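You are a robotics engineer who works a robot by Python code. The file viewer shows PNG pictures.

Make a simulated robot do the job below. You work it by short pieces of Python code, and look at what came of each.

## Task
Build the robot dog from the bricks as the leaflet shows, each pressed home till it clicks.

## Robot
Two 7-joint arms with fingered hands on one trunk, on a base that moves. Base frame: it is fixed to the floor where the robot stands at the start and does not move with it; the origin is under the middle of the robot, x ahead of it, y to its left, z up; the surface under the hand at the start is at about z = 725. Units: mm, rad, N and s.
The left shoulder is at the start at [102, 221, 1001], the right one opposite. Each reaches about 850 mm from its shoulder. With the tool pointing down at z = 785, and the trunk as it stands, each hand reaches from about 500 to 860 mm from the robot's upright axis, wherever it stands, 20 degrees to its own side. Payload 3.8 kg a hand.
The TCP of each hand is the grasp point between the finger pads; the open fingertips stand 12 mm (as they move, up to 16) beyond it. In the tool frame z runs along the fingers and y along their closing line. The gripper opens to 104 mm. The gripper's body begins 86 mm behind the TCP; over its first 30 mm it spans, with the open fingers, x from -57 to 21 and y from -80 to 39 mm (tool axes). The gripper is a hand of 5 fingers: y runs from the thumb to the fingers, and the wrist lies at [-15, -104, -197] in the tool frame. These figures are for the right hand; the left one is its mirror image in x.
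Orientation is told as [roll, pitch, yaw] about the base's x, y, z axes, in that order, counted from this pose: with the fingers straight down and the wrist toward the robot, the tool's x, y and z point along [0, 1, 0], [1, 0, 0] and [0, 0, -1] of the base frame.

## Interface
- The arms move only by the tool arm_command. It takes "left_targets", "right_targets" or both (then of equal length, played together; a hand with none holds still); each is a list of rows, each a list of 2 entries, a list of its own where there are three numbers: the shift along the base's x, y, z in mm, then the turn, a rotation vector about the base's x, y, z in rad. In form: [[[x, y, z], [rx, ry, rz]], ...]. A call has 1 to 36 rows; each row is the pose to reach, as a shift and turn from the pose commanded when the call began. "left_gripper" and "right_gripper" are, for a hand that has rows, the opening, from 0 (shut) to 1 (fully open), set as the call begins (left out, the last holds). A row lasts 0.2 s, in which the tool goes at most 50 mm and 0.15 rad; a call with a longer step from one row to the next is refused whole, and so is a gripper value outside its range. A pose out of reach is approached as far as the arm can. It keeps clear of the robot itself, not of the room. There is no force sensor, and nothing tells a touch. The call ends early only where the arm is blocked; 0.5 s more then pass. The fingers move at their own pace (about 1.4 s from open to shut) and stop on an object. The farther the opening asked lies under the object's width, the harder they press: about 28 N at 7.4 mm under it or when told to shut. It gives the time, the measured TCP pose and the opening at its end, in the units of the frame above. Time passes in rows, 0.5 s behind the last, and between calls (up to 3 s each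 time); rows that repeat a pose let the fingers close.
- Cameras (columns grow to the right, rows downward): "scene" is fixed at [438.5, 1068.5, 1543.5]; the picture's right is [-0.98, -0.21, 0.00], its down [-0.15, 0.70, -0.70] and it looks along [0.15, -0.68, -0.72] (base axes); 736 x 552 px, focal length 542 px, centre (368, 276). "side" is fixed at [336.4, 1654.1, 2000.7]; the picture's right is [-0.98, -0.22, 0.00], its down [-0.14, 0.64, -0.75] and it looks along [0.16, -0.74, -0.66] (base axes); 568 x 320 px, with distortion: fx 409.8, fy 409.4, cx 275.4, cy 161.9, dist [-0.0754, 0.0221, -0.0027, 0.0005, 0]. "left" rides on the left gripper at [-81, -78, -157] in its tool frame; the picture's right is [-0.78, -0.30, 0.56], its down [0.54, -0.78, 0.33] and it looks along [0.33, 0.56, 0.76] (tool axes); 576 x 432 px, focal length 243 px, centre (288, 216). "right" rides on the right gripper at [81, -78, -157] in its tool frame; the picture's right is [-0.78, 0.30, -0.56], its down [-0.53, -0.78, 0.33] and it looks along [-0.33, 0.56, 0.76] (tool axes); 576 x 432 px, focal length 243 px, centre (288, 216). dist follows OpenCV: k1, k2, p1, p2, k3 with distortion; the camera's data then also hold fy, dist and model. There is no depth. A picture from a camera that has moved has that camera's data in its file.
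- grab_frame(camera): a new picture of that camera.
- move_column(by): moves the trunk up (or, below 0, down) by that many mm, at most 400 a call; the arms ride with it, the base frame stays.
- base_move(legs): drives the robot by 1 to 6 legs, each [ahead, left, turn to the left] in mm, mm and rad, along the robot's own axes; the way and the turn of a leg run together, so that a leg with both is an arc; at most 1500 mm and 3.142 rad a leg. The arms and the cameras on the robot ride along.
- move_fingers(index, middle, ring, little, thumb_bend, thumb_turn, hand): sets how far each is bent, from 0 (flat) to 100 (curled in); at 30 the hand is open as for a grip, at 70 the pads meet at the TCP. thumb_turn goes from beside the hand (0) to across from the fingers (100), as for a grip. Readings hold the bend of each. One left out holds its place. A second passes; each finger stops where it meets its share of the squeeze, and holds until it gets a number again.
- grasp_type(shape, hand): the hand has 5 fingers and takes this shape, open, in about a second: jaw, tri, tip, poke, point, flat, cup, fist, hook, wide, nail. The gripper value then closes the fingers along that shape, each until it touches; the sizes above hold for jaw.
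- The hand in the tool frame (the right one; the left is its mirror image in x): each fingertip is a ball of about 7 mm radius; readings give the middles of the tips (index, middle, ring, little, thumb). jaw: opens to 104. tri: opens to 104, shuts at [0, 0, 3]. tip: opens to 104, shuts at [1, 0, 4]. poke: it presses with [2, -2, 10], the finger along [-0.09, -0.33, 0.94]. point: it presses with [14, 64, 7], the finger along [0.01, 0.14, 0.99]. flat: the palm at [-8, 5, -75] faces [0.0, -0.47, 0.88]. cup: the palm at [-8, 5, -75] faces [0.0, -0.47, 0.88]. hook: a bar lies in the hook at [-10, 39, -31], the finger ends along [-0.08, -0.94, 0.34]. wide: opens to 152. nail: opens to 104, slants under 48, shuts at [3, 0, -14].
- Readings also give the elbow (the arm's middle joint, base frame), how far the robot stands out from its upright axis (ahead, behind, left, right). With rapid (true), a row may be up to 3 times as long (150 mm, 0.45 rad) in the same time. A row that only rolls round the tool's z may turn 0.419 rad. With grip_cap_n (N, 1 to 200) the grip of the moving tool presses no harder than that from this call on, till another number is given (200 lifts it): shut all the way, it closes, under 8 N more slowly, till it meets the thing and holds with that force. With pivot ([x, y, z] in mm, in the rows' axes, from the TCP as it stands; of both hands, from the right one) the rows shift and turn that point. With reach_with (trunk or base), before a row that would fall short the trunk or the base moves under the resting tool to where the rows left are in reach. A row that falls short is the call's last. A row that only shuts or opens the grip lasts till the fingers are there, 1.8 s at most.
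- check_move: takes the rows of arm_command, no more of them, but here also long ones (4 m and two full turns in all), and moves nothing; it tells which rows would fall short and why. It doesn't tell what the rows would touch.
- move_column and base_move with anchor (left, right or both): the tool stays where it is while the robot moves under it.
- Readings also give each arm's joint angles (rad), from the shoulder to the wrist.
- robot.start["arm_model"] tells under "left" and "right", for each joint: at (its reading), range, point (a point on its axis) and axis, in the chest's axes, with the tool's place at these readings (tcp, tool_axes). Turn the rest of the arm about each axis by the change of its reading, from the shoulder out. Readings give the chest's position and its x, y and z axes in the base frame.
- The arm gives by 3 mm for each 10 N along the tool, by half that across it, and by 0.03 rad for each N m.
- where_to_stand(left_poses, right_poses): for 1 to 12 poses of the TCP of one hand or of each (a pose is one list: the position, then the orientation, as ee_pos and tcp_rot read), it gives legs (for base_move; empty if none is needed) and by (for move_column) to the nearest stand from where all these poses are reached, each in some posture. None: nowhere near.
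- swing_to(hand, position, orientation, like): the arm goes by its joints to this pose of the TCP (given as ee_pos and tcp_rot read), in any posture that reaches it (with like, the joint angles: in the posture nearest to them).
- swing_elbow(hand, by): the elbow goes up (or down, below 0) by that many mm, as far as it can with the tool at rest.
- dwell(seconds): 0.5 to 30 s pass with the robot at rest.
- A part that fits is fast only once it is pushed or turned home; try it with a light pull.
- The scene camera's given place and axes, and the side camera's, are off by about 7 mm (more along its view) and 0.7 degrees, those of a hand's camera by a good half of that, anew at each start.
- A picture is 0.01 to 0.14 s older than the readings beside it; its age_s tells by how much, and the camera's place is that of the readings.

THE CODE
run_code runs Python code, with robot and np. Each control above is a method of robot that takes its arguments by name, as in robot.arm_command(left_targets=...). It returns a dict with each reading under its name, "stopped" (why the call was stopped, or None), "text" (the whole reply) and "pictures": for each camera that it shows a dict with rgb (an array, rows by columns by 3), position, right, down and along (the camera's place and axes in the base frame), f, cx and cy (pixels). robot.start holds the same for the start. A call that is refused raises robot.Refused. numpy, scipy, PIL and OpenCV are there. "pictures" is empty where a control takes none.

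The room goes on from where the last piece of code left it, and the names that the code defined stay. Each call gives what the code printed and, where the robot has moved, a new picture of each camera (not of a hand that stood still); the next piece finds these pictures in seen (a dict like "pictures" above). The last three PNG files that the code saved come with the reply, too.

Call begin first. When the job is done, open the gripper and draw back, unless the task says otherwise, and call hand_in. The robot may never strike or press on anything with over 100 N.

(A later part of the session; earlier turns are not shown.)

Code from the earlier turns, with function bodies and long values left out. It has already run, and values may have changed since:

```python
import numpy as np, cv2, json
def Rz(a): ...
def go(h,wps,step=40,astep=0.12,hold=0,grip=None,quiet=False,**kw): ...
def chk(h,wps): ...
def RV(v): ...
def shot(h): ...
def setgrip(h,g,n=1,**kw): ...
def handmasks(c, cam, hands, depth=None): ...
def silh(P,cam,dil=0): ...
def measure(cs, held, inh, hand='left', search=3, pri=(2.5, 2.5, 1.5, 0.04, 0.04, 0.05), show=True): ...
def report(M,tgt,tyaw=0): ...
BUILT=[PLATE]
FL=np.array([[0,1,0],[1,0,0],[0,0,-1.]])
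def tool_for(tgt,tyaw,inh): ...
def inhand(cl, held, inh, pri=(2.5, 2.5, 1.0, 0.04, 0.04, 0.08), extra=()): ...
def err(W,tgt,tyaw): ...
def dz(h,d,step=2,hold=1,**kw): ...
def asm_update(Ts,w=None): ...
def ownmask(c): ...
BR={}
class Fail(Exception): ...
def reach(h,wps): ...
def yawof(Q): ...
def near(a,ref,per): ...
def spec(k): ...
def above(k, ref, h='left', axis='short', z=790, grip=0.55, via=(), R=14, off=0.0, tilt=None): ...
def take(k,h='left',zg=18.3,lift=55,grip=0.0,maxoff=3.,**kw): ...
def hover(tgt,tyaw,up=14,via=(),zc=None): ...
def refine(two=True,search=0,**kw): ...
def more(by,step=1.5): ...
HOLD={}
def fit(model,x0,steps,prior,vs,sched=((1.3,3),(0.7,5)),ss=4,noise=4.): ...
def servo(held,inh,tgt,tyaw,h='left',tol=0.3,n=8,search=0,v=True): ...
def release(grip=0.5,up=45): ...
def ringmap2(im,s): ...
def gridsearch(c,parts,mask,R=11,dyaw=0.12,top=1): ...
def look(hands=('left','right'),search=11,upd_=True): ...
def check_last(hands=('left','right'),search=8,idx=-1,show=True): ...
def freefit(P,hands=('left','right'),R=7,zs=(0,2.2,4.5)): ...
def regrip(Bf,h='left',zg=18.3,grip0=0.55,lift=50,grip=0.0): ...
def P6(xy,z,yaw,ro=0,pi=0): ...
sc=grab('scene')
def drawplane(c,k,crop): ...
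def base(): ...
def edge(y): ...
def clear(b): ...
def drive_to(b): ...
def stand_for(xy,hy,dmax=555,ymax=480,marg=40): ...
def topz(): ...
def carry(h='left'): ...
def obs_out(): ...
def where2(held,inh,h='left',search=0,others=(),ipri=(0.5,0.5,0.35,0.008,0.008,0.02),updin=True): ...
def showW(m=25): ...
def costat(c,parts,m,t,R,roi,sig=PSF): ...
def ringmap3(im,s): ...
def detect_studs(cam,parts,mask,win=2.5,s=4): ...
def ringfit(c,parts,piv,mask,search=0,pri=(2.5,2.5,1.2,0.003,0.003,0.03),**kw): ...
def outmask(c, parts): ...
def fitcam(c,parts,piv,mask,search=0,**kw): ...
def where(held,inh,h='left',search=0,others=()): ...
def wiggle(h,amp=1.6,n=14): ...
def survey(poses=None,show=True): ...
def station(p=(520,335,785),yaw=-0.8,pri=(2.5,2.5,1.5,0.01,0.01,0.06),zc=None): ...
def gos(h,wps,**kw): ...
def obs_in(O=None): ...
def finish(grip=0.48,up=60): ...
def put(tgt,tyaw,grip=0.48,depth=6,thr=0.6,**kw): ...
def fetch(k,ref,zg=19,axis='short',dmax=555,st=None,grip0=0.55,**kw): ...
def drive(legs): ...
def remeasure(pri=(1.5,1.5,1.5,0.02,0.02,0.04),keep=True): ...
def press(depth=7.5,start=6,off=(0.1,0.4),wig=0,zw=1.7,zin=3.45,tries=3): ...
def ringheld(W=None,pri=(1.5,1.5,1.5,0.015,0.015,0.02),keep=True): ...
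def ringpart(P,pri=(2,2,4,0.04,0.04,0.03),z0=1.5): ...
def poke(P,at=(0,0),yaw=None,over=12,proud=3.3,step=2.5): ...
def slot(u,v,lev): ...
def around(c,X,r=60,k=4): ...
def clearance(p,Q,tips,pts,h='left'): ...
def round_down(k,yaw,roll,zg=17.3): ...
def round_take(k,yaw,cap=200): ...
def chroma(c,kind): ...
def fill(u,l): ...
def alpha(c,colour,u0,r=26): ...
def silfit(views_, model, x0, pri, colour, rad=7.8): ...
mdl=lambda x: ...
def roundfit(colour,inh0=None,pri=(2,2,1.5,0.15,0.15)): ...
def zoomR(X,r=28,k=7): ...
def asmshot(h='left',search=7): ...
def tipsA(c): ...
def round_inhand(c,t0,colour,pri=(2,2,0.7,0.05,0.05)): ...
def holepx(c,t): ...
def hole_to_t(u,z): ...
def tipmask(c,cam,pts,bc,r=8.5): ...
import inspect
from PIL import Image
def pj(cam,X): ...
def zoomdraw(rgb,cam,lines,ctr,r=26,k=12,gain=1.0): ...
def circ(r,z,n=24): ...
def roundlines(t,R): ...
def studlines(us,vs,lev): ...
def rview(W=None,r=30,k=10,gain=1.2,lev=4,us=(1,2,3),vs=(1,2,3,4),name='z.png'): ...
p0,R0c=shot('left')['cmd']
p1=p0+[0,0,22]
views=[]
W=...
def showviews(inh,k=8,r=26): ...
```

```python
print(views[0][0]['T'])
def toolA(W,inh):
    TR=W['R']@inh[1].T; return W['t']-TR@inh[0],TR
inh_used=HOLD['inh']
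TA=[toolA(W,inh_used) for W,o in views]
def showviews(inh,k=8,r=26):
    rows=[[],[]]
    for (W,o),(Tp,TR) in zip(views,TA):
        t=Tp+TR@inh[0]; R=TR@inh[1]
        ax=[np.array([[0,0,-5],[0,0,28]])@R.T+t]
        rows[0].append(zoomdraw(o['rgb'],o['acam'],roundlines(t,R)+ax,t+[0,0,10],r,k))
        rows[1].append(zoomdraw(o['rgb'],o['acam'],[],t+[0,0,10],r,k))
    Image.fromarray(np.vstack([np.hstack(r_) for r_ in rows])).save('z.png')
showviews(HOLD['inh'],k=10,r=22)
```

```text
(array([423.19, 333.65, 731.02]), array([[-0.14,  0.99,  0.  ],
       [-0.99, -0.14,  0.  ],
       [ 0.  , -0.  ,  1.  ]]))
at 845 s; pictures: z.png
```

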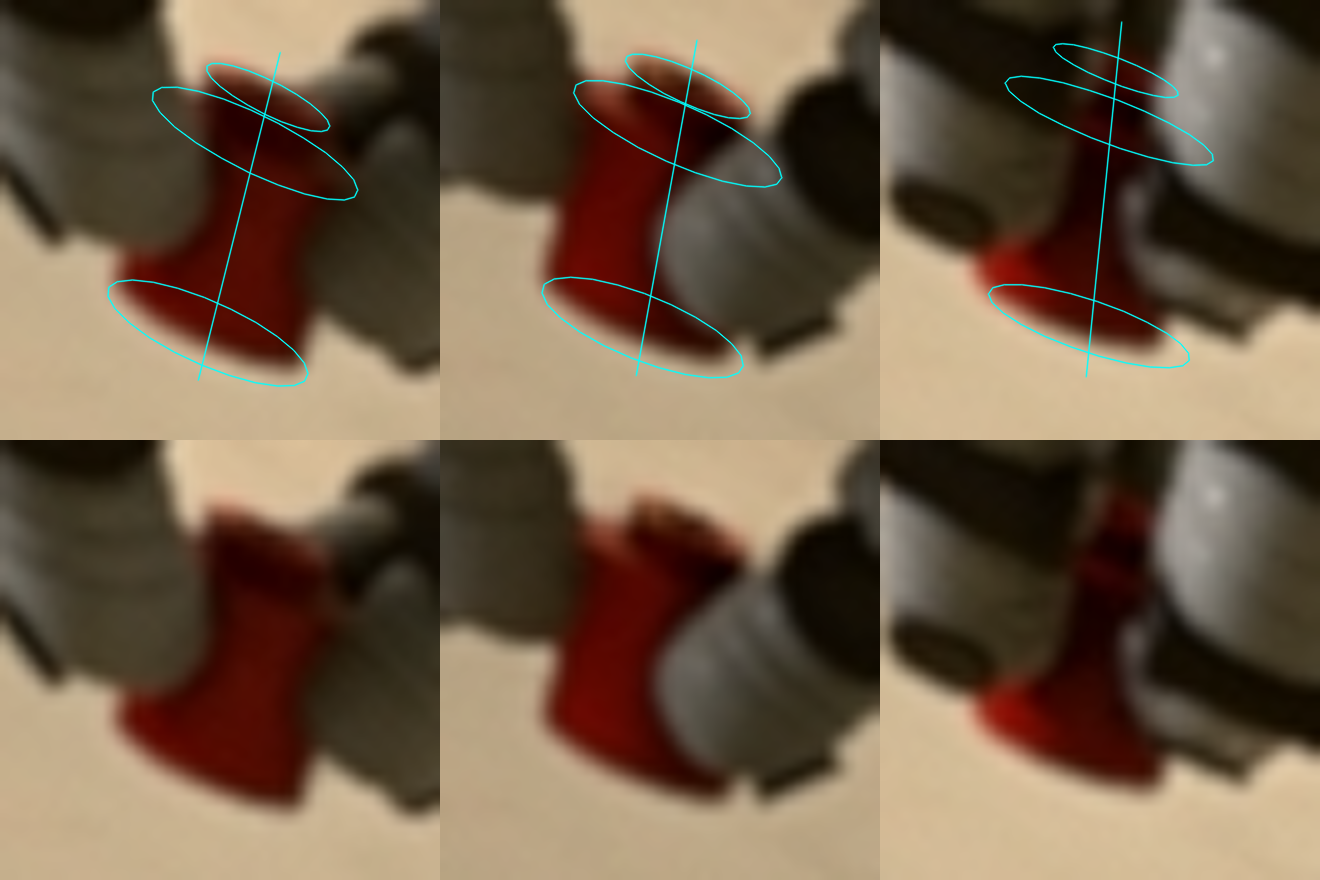

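```python
from scipy.optimize import least_squares
from scipy.ndimage import map_coordinates
from scipy.spatial import ConvexHull
def redtable_edges(rgb,cam,t,R,colour='red'):
    # rays from the brick's axis; find colour->bright background crossings
    P=np.vstack([circ(7.9,0,72),circ(7.9,19.2,72)])@R.T+t
    u=pj(cam,P); hull=u[ConvexHull(u).vertices]
    out=[]
    f=rgb.astype(float)
    for a,b in zip(hull,np.roll(hull,-1,0)):
        L=np.linalg.norm(b-a); n=np.array([(b-a)[1],-(b-a)[0]])/L
        for s in np.arange(0,L,0.7):
            p=a+(b-a)*s/L
            ss=np.arange(-5,4.01,0.25); q=p+ss[:,None]*n
            col=np.stack([map_coordinates(f[...,i],[q[:,1],q[:,0]],order=1) for i in range(3)],1)
            g=col[:,1]
            gi=g[:3].mean(); go_=g[-3:].mean()
            ci=col[:3].mean(0); co=col[-3:].mean(0)
            if not(ci[0]>2.2*ci[1] and co[1]>150): continue
            h=(gi+go_)/2; k=np.argmax(g>h)
            s0=ss[k-1]+0.25*(h-g[k-1])/(g[k]-g[k-1])
            out.append(p+s0*n)
    return np.array(out)
def sdist(cam,t,R,pts,r=7.9):
    P=np.vstack([circ(r,0,90),circ(r,19.2,90)])@R.T+t
    eq=ConvexHull(pj(cam,P)).equations
    return (pts@eq[:,:2].T+eq[:,2]).max(1)
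inh0=(np.array([0.3,-0.9,15.2]),FL)
E=[]
for (W,o),(Tp,TR) in zip(views,TA):
    E.append(redtable_edges(o['rgb'],o['acam'],Tp+TR@inh0[0],TR@inh0[1]))
print([len(e) for e in E])
def mk(x): return (inh0[0]+x[:3],RV([x[3],x[4],0])@FL)
def res(x):
    inh=mk(x); r=[]
    for (W,o),(Tp,TR),e in zip(views,TA,E):
        r.append((sdist(o['acam'],Tp+TR@inh[0]+[0,x[5],0],TR@inh[1],e)+x[6])/0.15)
    r.append([x[5]/sc,(x[6]-0.5)/0.3])
    return np.concatenate(r)
for sc in (0.05,1.0):
    s=least_squares(res,np.zeros(7),loss='soft_l1',x_scale=[1,1,1,.05,.05,1,1],diff_step=None)
    print(sc,mk(s.x)[0],s.x[3:].round(3),np.sqrt(np.mean(s.fun**2))*0.15, np.sqrt(np.diag(np.linalg.inv(s.jac.T@s.jac))).round(3))
inhf=mk(s.x)
showviews(inhf,k=10,r=22)
```

```text
[74, 75, 53]
0.05 [ 1.95  0.2  14.24] [ 0.05  0.16 -1.07 -0.17] 0.6354583950483633 [0.09 0.13 0.04 0.01 0.01 0.08 0.03]
1.0 [ 1.98  0.34 14.25] [ 0.04  0.16 -1.19 -0.16] 0.5895157459566522 [0.08 0.13 0.04 0.01 0.01 0.08 0.03]
at 845 s; pictures: z.png
```

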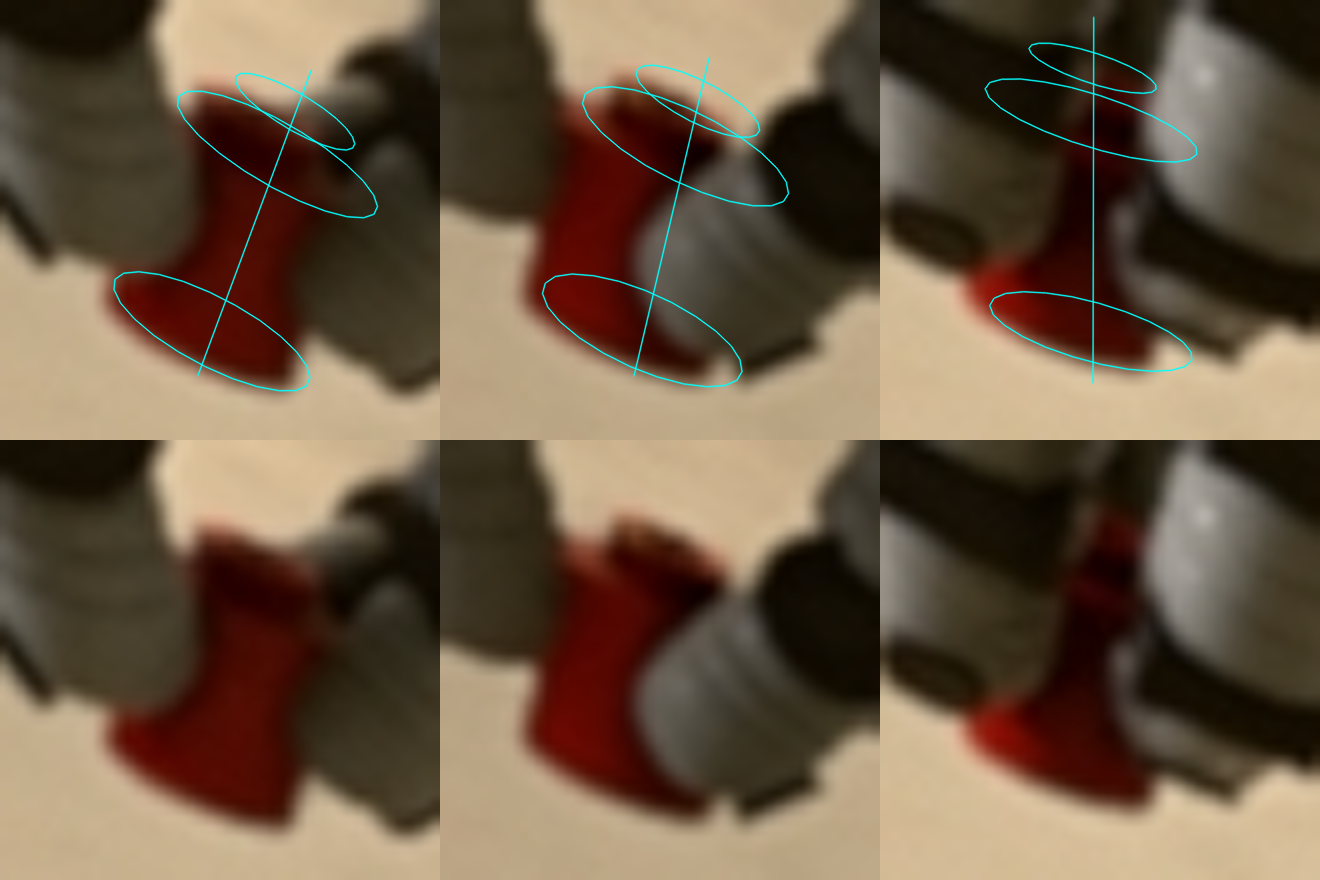

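```python
E2=[]
for (W,o),(Tp,TR),e in zip(views,TA,E):
    t=Tp+TR@inh0[0]; a,b=pj(o['acam'],np.array([t,t+[0,0,19.2]]))
    s_=(e-a)@(b-a)/np.sum((b-a)**2)
    E2.append(e[s_<0.7])
print([len(e) for e in E2])
hp=[]
for W,o in views:
    try:
        hp.append(holepx(W['c'],inh0[0]))
    except Exception as ex: print('holepx',ex)
print(hp)
def res(x):
    inh=mk(x); r=[]
    for (W,o),(Tp,TR),e in zip(views,TA,E2):
        r.append((sdist(o['acam'],Tp+TR@inh[0]+[0,x[5],0],TR@inh[1],e)+x[6])/0.15)
    r.append([x[5]/sc,(x[6]-0.5)/0.3,x[3]/0.05,x[4]/0.05])
    return np.concatenate(r)
for sc in (0.02,1.0):
    s=least_squares(res,np.zeros(7),loss='soft_l1',x_scale=[1,1,1,.05,.05,1,1],diff_step=None)
    print(sc,mk(s.x)[0],s.x[3:].round(3),np.sqrt(np.mean(s.fun**2))*0.15, np.sqrt(np.diag(np.linalg.inv(s.jac.T@s.jac))).round(3))
inhf=mk(s.x)
showviews(inhf,k=10,r=22)
```

```text
[62, 42, 51]
[array([282.78, 255.77]), array([282.66, 255.46]), array([283.24, 255.58])]
0.02 [ 0.31 -1.1  15.67] [ 0.08  0.02 -0.48  0.96] 0.3037385438855766 [0.07 0.11 0.05 0.01 0.01 0.07 0.04]
1.0 [ 0.49 -0.75 15.63] [ 0.06  0.03 -0.71  0.91] 0.09522205511410864 [0.07 0.11 0.04 0.01 0.01 0.07 0.04]
at 845 s; pictures: z.png
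```

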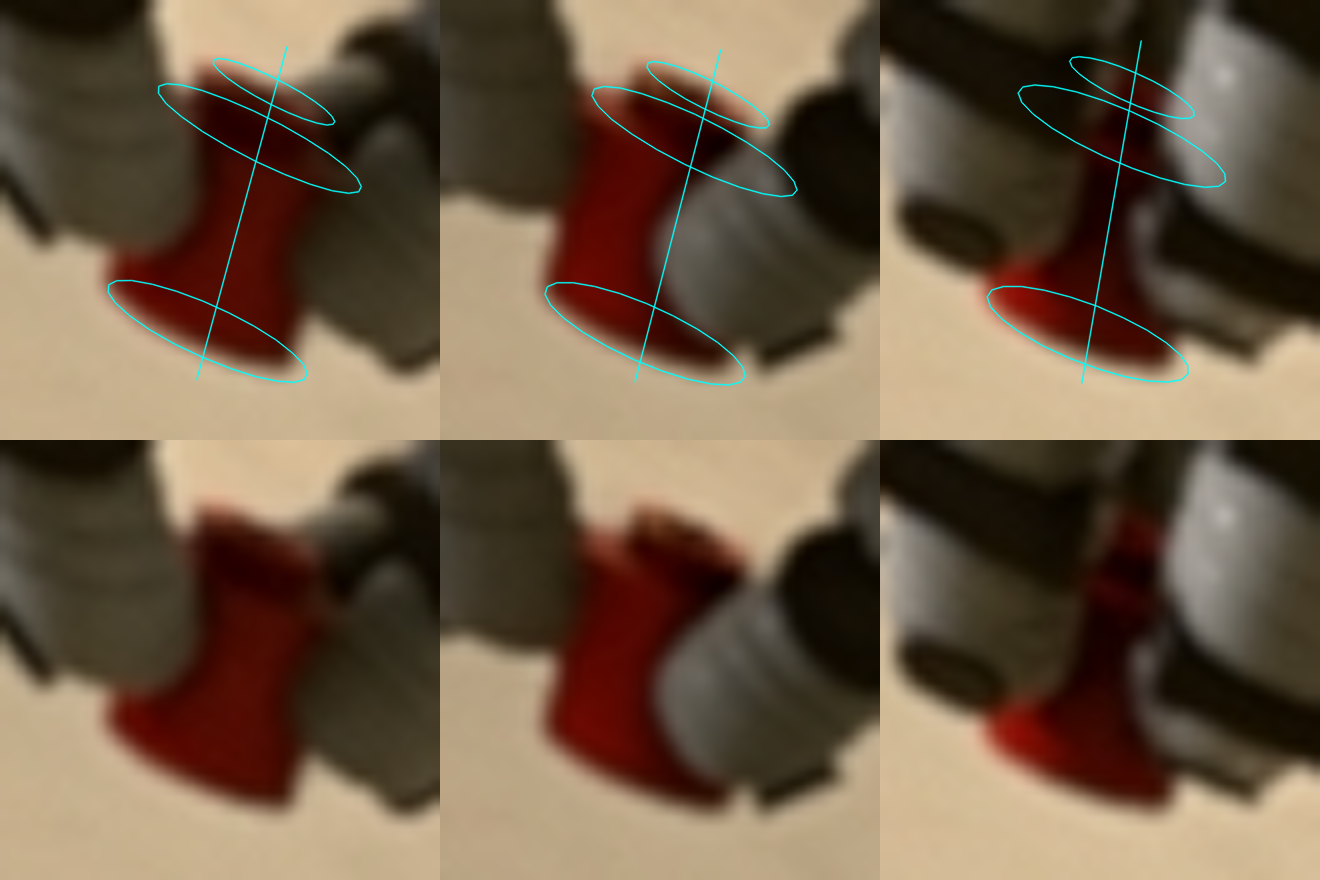

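```python
hu=np.mean(hp,0)
ra,rb=np.array(hole_to_t(hu,14.0))[:3],np.array(hole_to_t(hu,18.0))[:3]
print(ra,rb)
def rays_edges(rgb,cam,t,R,r,z0,z1,ok):
    P=np.vstack([circ(r,z0,72),circ(r,z1,72)])@R.T+t
    u=pj(cam,P); hull=u[ConvexHull(u).vertices]; out=[]; f=rgb.astype(float)
    for a,b in zip(hull,np.roll(hull,-1,0)):
        L=np.linalg.norm(b-a); n=np.array([(b-a)[1],-(b-a)[0]])/L
        for s in np.arange(0,L,0.7):
            p=a+(b-a)*s/L
            ss=np.arange(-3.5,3.01,0.25); q=p+ss[:,None]*n
            col=np.stack([map_coordinates(f[...,i],[q[:,1],q[:,0]],order=1) for i in range(3)],1)
            g=col[:,1]; gi=g[:3].mean(); go_=g[-3:].mean()
            if not ok(col[:3].mean(0),col[-3:].mean(0)): continue
            h=(gi+go_)/2; k=np.argmax(g>h)
            out.append(p+(ss[k-1]+0.25*(h-g[k-1])/(g[k]-g[k-1]))*n)
    return np.array(out).reshape(-1,2)
ES=[rays_edges(o['rgb'],o['acam'],Tp+TR@inh0[0]+[0,-.7,0],TR@FL,4.7,21,23.7,lambda ci,co: ci[0]>2.2*ci[1] and co[1]>160) for (W,o),(Tp,TR) in zip(views,TA)]
print([len(e) for e in ES])
def sd2(cam,t,R,pts,r,z0,z1):
    if len(pts)==0: return np.zeros(0)
    P=np.vstack([circ(r,z0,90),circ(r,z1,90)])@R.T+t
    eq=ConvexHull(pj(cam,P)).equations
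    return (pts@eq[:,:2].T+eq[:,2]).max(1)
def res(x):
    inh=mk(x); r=[]
    for (W,o),(Tp,TR),e,es in zip(views,TA,E2,ES):
        t=Tp+TR@inh[0]+[0,x[5],x[7]]; R=TR@inh[1]
        r.append((sdist(o['acam'],t,R,e)+x[6])/0.3)
        r.append((sd2(o['acam'],t,R,es,4.7,19.2,23.7)+x[6])/0.8)
    top=inh[0]+inh[1]@[0,0,23.7]+[0,0,23.7]
    ray=ra+(rb-ra)*(top[2]-ra[2])/(rb[2]-ra[2])
    r.append((top-ray)[:2]/0.2)
    r.append([x[5]/sc,(x[6]-0.7)/0.3,x[3]/0.1,x[4]/0.1,x[7]/sc])
    return np.concatenate(r)
sc=0.7
s=least_squares(res,np.zeros(8),x_scale=[1,1,1,.05,.05,1,1,1])
print(mk(s.x)[0],[round(v,3) for v in s.x[3:]],np.sqrt(np.mean(s.fun**2)),s.fun[-7:], [round(v,3) for v in np.sqrt(np.diag(np.linalg.inv(s.jac.T@s.jac)))])
inhf=mk(s.x); showviews(inhf,k=10,r=22)
```

```text
[-1.56 -1.46 14.  ] [ 0.58  0.66 18.  ]
[14, 16, 0]
[ 0.46 -0.77 17.12] [np.float64(0.055), np.float64(0.019), np.float64(-0.703), np.float64(0.931), np.float64(1.443)] 0.39175032524439973 [-0.52  1.56 -1.    0.77  0.55  0.19  2.06] [np.float64(0.093), np.float64(0.159), np.float64(0.283), np.float64(0.009), np.float64(0.008), np.float64(0.099), np.float64(0.042), np.float64(0.278)]
at 845 s; pictures: z.png
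```

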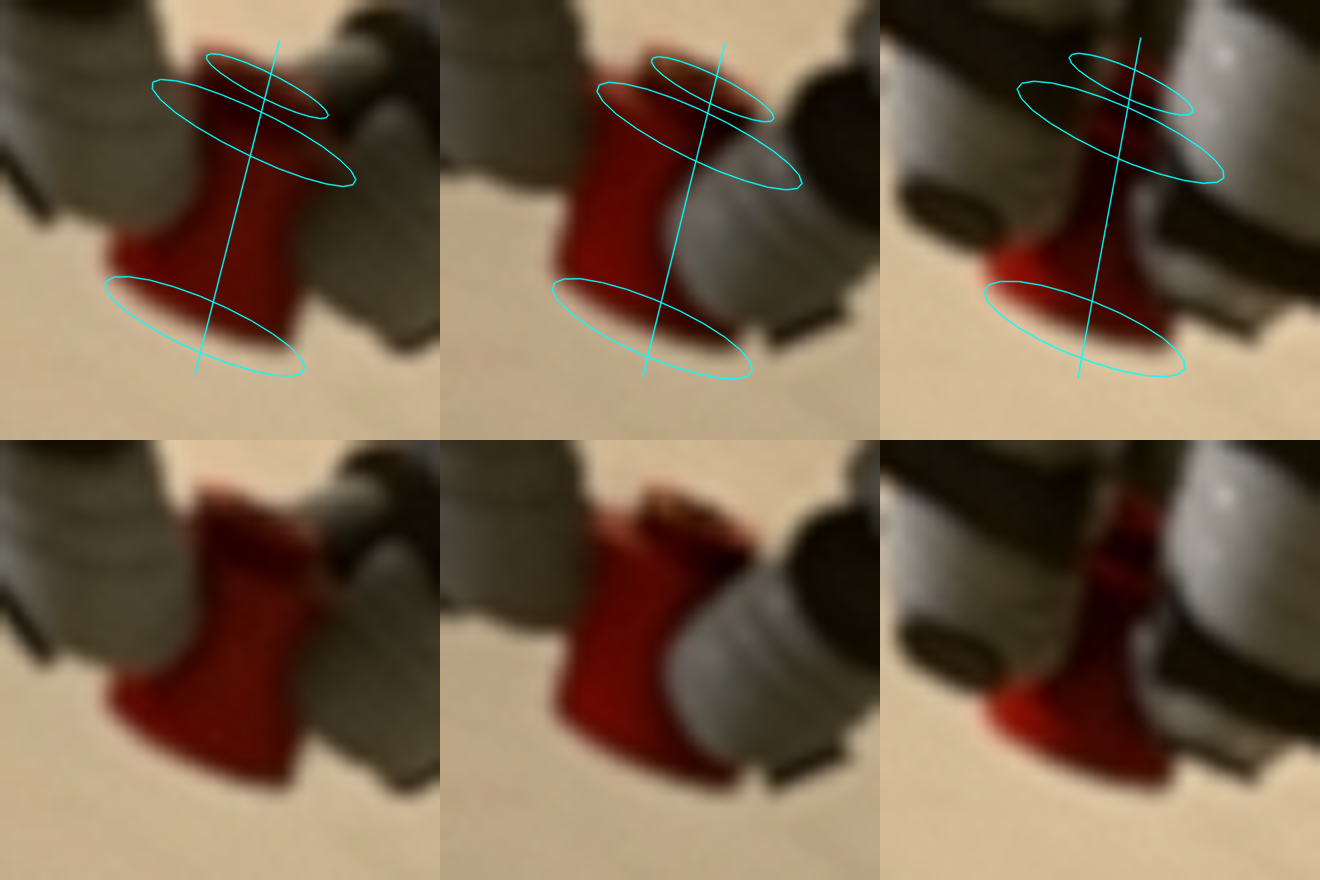

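```python
HOLD['inh']=(np.array([0.46,-0.77,16.9]),RV([0.05,0.019,0])@FL)
go('left',[(p1,R0c)],hold=1,quiet=True)
pt,Rt_=tool_for(HOLD['tgt']+[0,0,9],HOLD['tyaw'],HOLD['inh'])
print(pt,p1)
go('left',[(pt,Rt_)],step=8,hold=1)
W=servo(HOLD['held'],HOLD['inh'],HOLD['tgt']+[0.1,0.4,6.0],HOLD['tyaw'],tol=0.2)
z_cmd=err(W,HOLD['tgt'],HOLD['tyaw'])[0][2]
for d in (1.5,1.2,1.2,1.2):
    dz('left',-d); z_cmd-=d
    W=where(HOLD['held'],HOLD['inh'])
    e=err(W,HOLD['tgt'],HOLD['tyaw'])
    print(round(z_cmd,2),e[0],np.round(e[1]*1000), holepx(W['c'],HOLD['inh'][0]))
W,o=rview(W)
```

```text
[423.93 390.81 835.12] [424.44 389.98 856.06]
left at [422.2 392.  834.3] err [-1.73  1.19 -0.82] rot err mrad [ 3.69 -2.55  1.29] w 4.1
 servo (-1.9 -0.9 3.5|4 0 1) (1.3 -0.3 -0.6|4 1 1) (-0.2 0.4 0.1|5 1 1) (-0.1 0.3 0.2|5 1 1) (-0.2 0.3 0.1|5 1 1)
4.58 [-0.2   0.99  4.65] [5. 1. 1.] [282.89 255.52]
3.38 [0.14 0.57 3.71] [ 6.  2. -1.] [282.81 255.52]
2.18 [0.38 0.82 3.03] [ 6.  3. -0.] [282.84 255.56]
0.98 [0.42 0.56 2.71] [ 7.  2. -1.] [282.81 255.24]
right [424.2  334.97 729.79] 5.8187336921691895
at 854 s; pictures: scene, left, side, z.png
```

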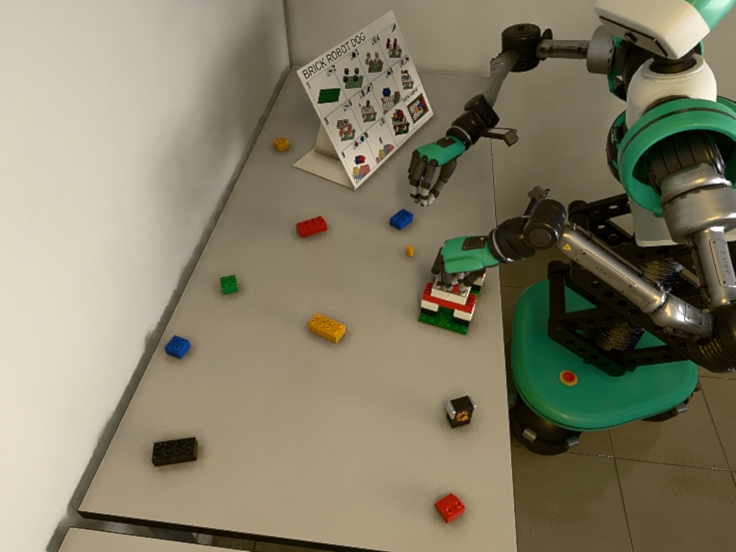

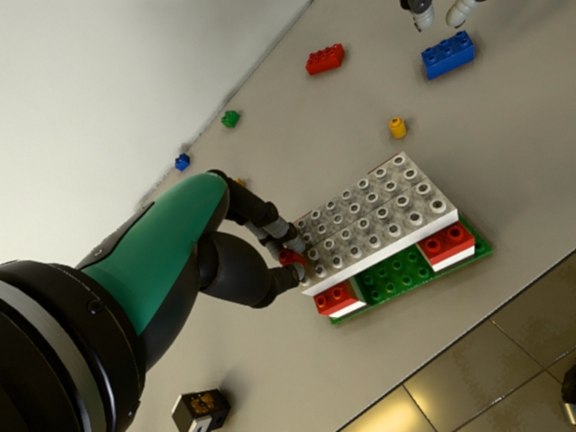

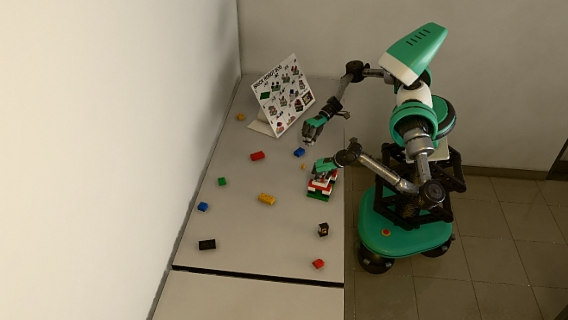

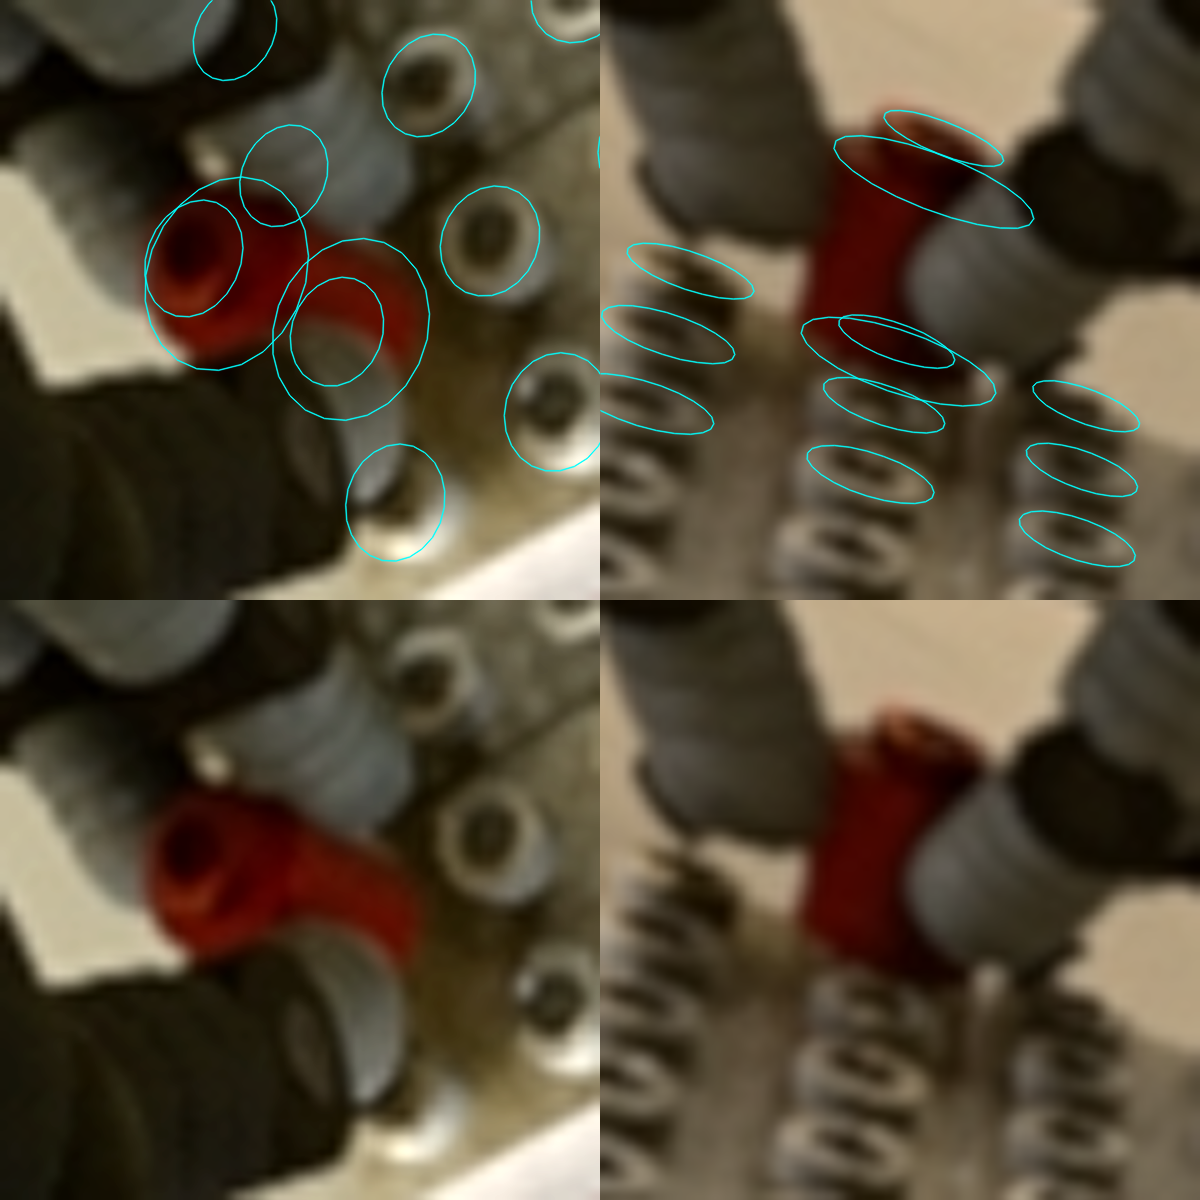

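```python
for d in (1.3,1.3,1.3):
    dz('left',-d); z_cmd-=d
    W=where(HOLD['held'],HOLD['inh'])
    e=err(W,HOLD['tgt'],HOLD['tyaw'])
    h_=holepx(W['c'],HOLD['inh'][0])
    print(round(z_cmd,2),e[0],np.round(e[1]*1000), h_)
    if e[0][2]<0.3 or np.linalg.norm(h_-hu)>1.5: break
W,o=rview(W)
```

```text
-0.32 [0.43 0.71 1.75] [ 7.  2. -0.] [282.6  255.31]
-1.62 [ 0.41  0.74 -0.02] [ 6.  1. -1.] [282.62 255.37]
right [424.11 334.96 729.89] 6.868675708770752
at 855 s; pictures: scene, side, z.png
```

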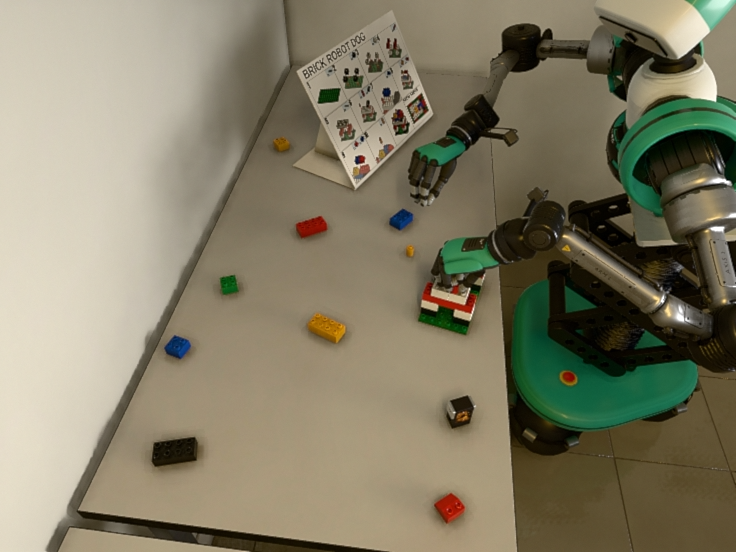

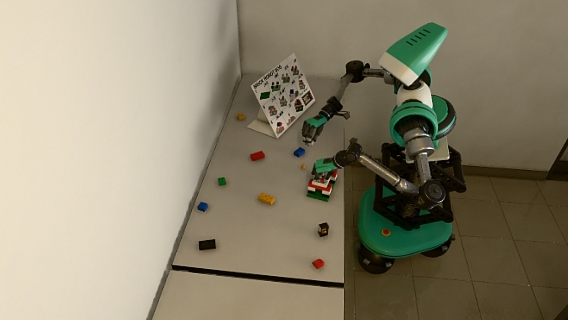

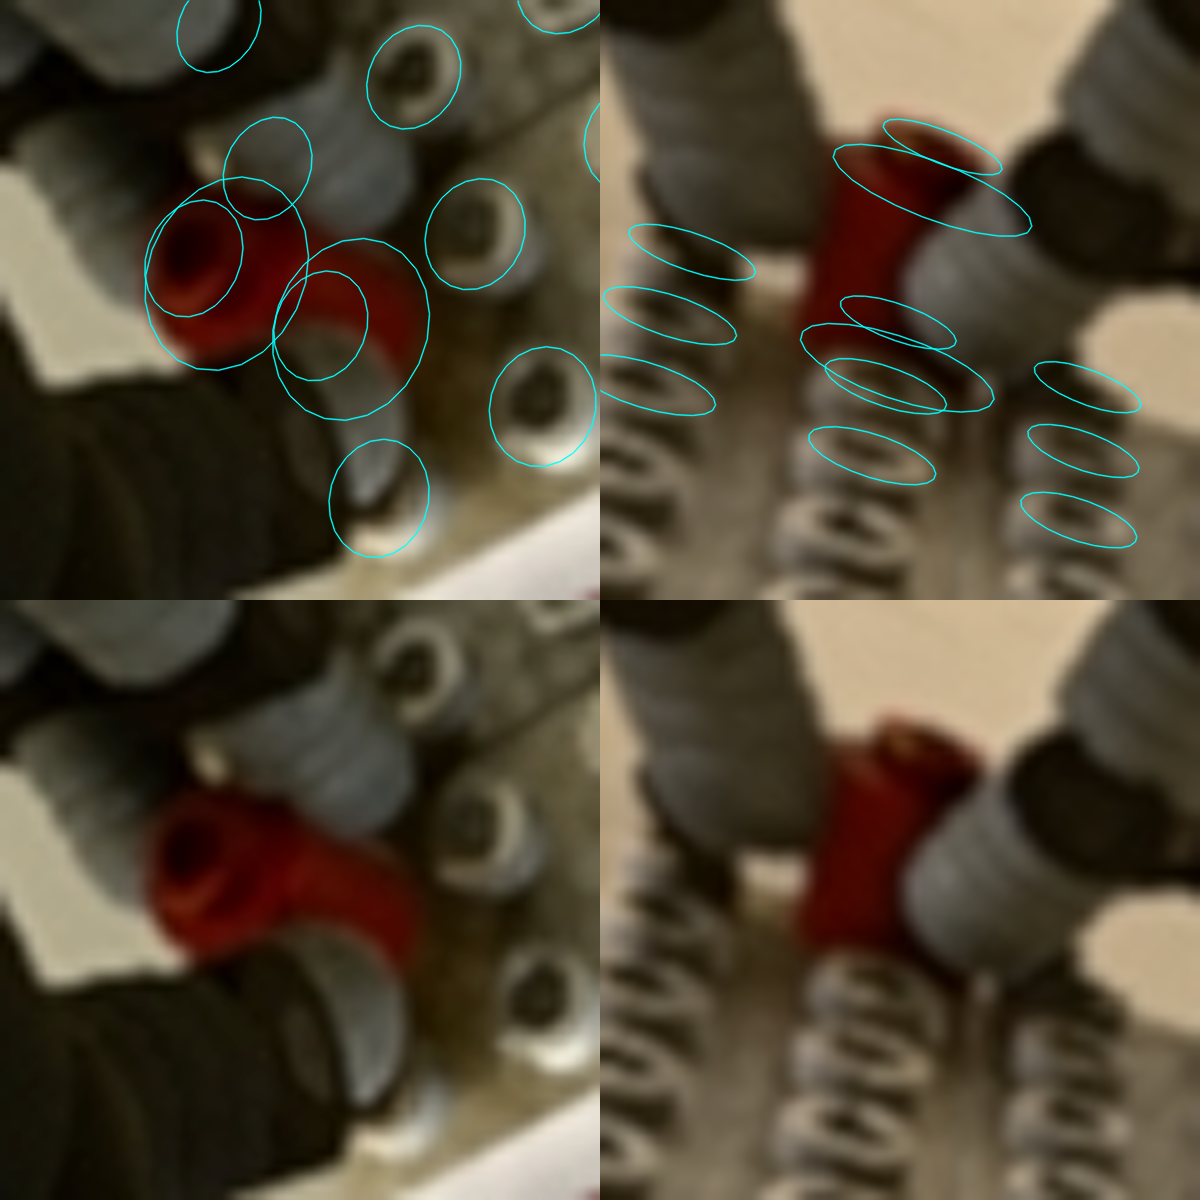

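```python
for d in (1.2,1.2):
    dz('left',-d); z_cmd-=d
    W=where(HOLD['held'],HOLD['inh'])
    e=err(W,HOLD['tgt'],HOLD['tyaw'])
    h_=holepx(W['c'],HOLD['inh'][0])
    print(round(z_cmd,2),e[0],np.round(e[1]*1000), h_)
```

```text
-2.82 [ 0.4   0.7  -0.03] [ 6.  2. -0.] [282.63 255.41]
-4.02 [ 0.41  0.68 -0.13] [ 6.  2. -0.] [282.55 255.27]
at 856 s; pictures: scene, side
```

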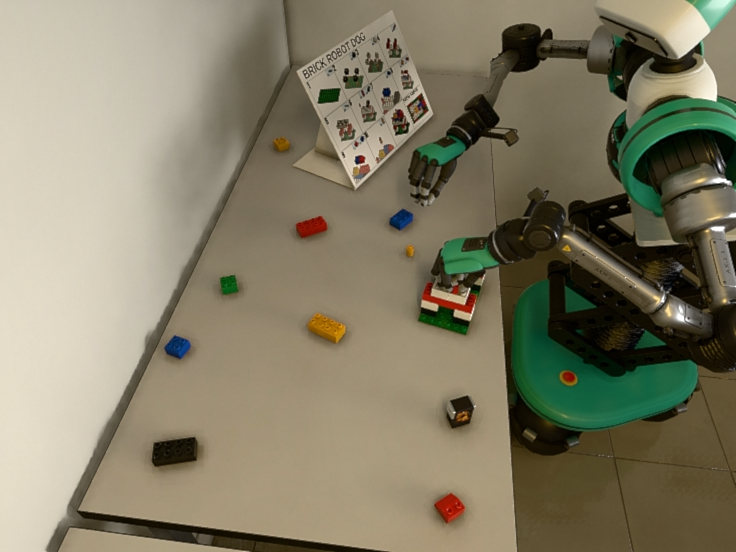

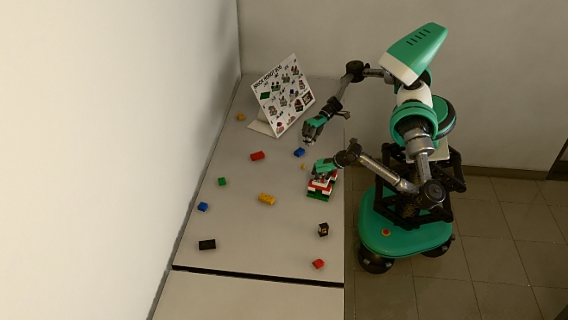

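```python
dz('left',3.5)
setgrip('left',0.33,n=3)
dz('left',50,step=10)
setgrip('left',0.4,n=1,grip_cap_n=200)
print({k:v for k,v in BUILT[-1].items()})
P=dict(HOLD['held']); P['t']=HOLD['tgt'].copy(); P['R']=np.eye(3); BUILT.append(P)
ol=asmshot('left'); o=asmshot('right')
L=roundlines(P['t'],P['R'])+studlines((1,2,3),(1,2,3,4),4)
ims=[zoomdraw(c['rgb'],c['acam'],L,P['t']+[0,0,6],30,10) for c in (ol,o)]
ims2=[zoomdraw(c['rgb'],c['acam'],[],P['t']+[0,0,6],30,10) for c in (ol,o)]
Image.fromarray(np.vstack([np.hstack(ims),np.hstack(ims2)])).save('z.png')
```

```text
{'nu': 8, 'nv': 2, 't': array([ 0. , 16. , 58.7]), 'R': array([[1., 0., 0.],
       [0., 1., 0.],
       [0., 0., 1.]]), 'kind': 'brick', 'h': 19.2, 'FL': array([[ 0.,  1.,  0.],
       [ 1.,  0.,  0.],
       [ 0.,  0., -1.]]), 'name': 'wh28a'}
left [423.87 333.98 730.88] 0.1438906673822454
right [424.7  335.8  729.77] 5.984189987182617
at 861 s; pictures: scene, left, side, z.png
```

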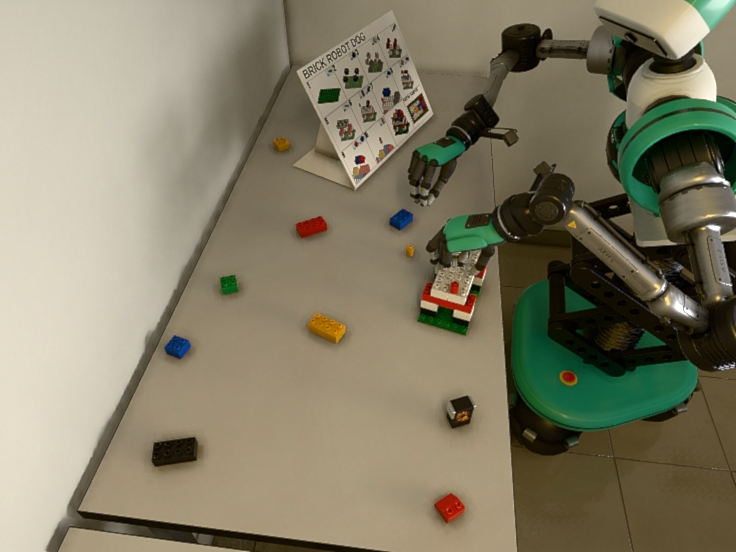

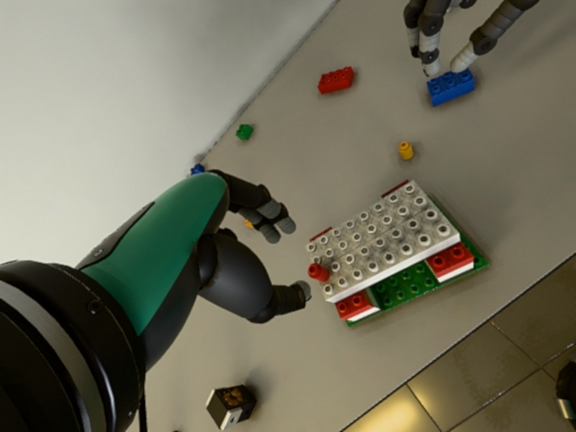

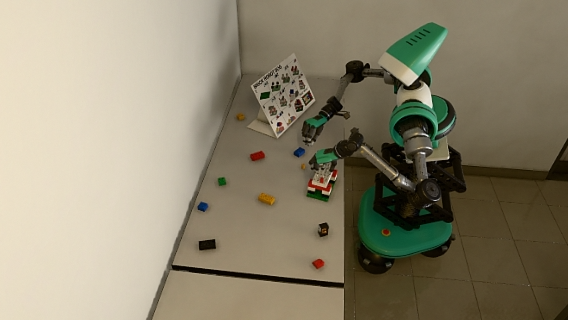

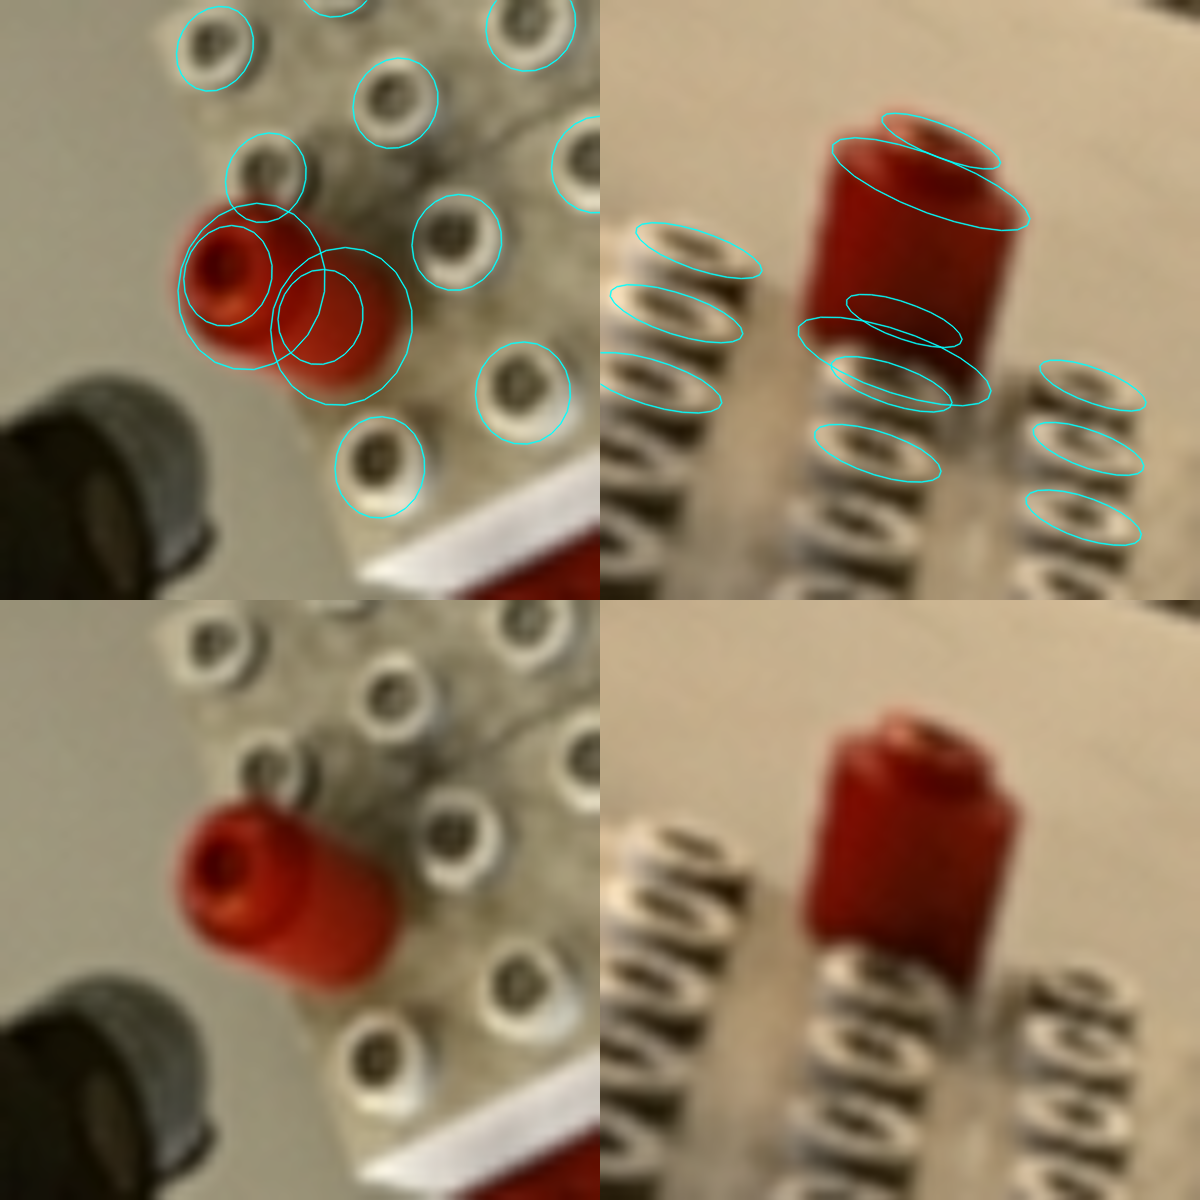

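```python
print(BR['blk24'])
for dm in (570,585,600,630,660):
    print(dm, stand_for(BR['blk24']['xy'],-1.17,dmax=dm))
r=robot.dwell(seconds=0.5)
print(r['text'][:2500])
```

```text
{'xy': array([810.77, 758.74]), 'yaw': np.float64(0.3968625318465723)}
570 None
585 None
600 (np.float64(964.1114599560536), array([ 36.37, 480.  ,  -0.75]), np.float64(597.2040328581986))
630 (np.float64(709.8808381964539), array([ 34.96, 480.  ,  -0.25]), np.float64(627.2527898550725))
660 (np.float64(606.0975000000001), array([ 62.03, 420.  ,   0.  ]), np.float64(659.5190423895025))
clock: 861.8
left_ee_pos: [425.1, 388.5, 875.1]
left_tcp_rot: [-0.016, -0.052, -0.143]
left_width: 39.5
left_shape: tri
left_bend: [54.0, 54.0, 95.0, 96.0, 55.0, 100.0]
left_fingertips: [[-9.3, 27.5, 6.2], [9.0, 27.5, 3.7], [25.2, -6.5, -54.2], [35.0, -6.8, -62.2], [-0.3, -28.0, 3.1]]
left_joint angles: [-0.314, 1.072, 1.021, 2.279, 1.367, -1.381, 0.15]
left_elbow: [29.5, 480.0, 912.3]
right_ee_pos: [512.5, 168.6, 833.2]
right_tcp_rot: [0.154, -0.521, 0.865]
right_width: 9.7
right_shape: tri
right_bend: [66.0, 66.0, 95.0, 96.0, 67.0, 100.0]
right_fingertips: [[8.7, 11.6, 4.6], [-9.7, 12.7, 4.5], [-24.8, -6.5, -54.2], [-37.5, -8.1, -61.3], [-0.4, -12.8, 3.7]]
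right_joint angles: [1.681, 0.431, -1.566, 1.876, -2.59, 0.572, -2.079]
right_elbow: [355.7, -323.0, 962.3]
trunk travel left (down, up): [-113.0, 344.0]
robot x, y, heading: [-11.5, -6.8, -0.0]
stands out: [573.0, 359.0, 557.0, 369.0]
chest position: [47.5, -6.4, 1027.1]
chest axes: [[0.9524, -0.0011, -0.3047], [0.0012, 1.0, -0.0001], [0.3047, -0.0002, 0.9524]]
at 862 s; pictures: scene, side
```

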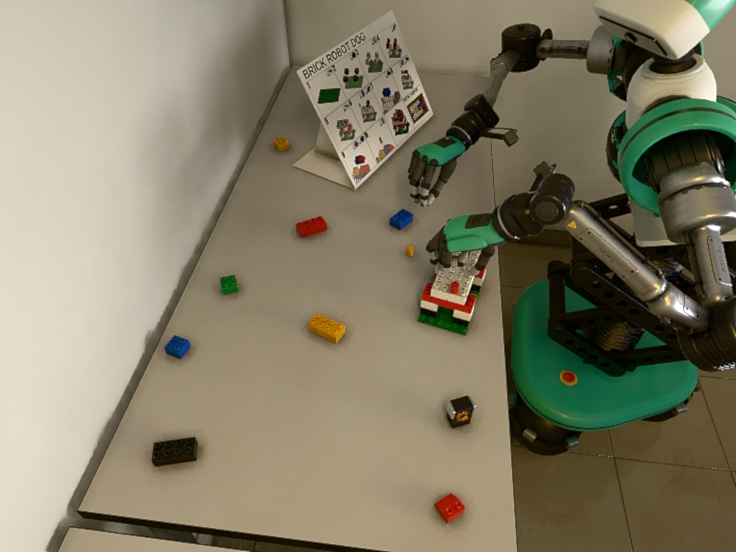

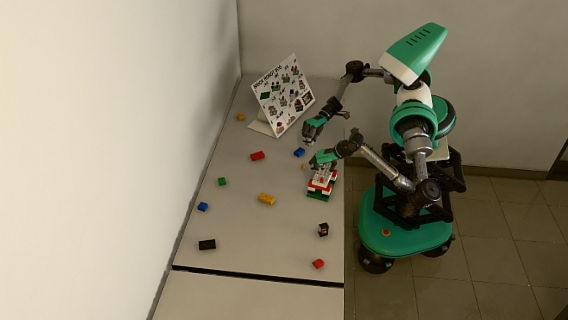

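```python
for yaw in (-1.17,0.40):
    r=robot.where_to_stand(left_poses=[[811,759,743,0,0,yaw],[811,759,800,0,0,yaw]])
    print(yaw,r['text'][:600])
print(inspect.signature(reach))
print(CARRY if 'CARRY' in globals() else None)
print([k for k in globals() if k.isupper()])
```

```text
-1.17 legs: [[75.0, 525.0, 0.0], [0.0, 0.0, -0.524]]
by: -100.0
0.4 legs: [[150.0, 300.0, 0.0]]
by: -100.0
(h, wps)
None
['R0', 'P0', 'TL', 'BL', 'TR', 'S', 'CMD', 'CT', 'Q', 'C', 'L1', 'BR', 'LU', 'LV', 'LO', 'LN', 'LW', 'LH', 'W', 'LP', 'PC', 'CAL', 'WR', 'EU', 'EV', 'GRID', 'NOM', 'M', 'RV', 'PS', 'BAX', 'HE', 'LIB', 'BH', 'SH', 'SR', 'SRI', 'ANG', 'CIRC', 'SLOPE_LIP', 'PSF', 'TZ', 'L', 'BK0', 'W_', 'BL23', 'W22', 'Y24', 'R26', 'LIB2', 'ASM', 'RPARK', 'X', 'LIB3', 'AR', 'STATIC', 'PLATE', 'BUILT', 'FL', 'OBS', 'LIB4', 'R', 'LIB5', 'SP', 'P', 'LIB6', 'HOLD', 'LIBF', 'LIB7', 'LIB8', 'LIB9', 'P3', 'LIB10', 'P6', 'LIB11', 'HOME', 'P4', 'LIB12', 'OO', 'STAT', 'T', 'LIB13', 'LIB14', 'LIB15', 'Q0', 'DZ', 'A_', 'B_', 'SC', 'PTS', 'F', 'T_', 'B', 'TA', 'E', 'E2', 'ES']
at 862 s; pictures: scene, side
```

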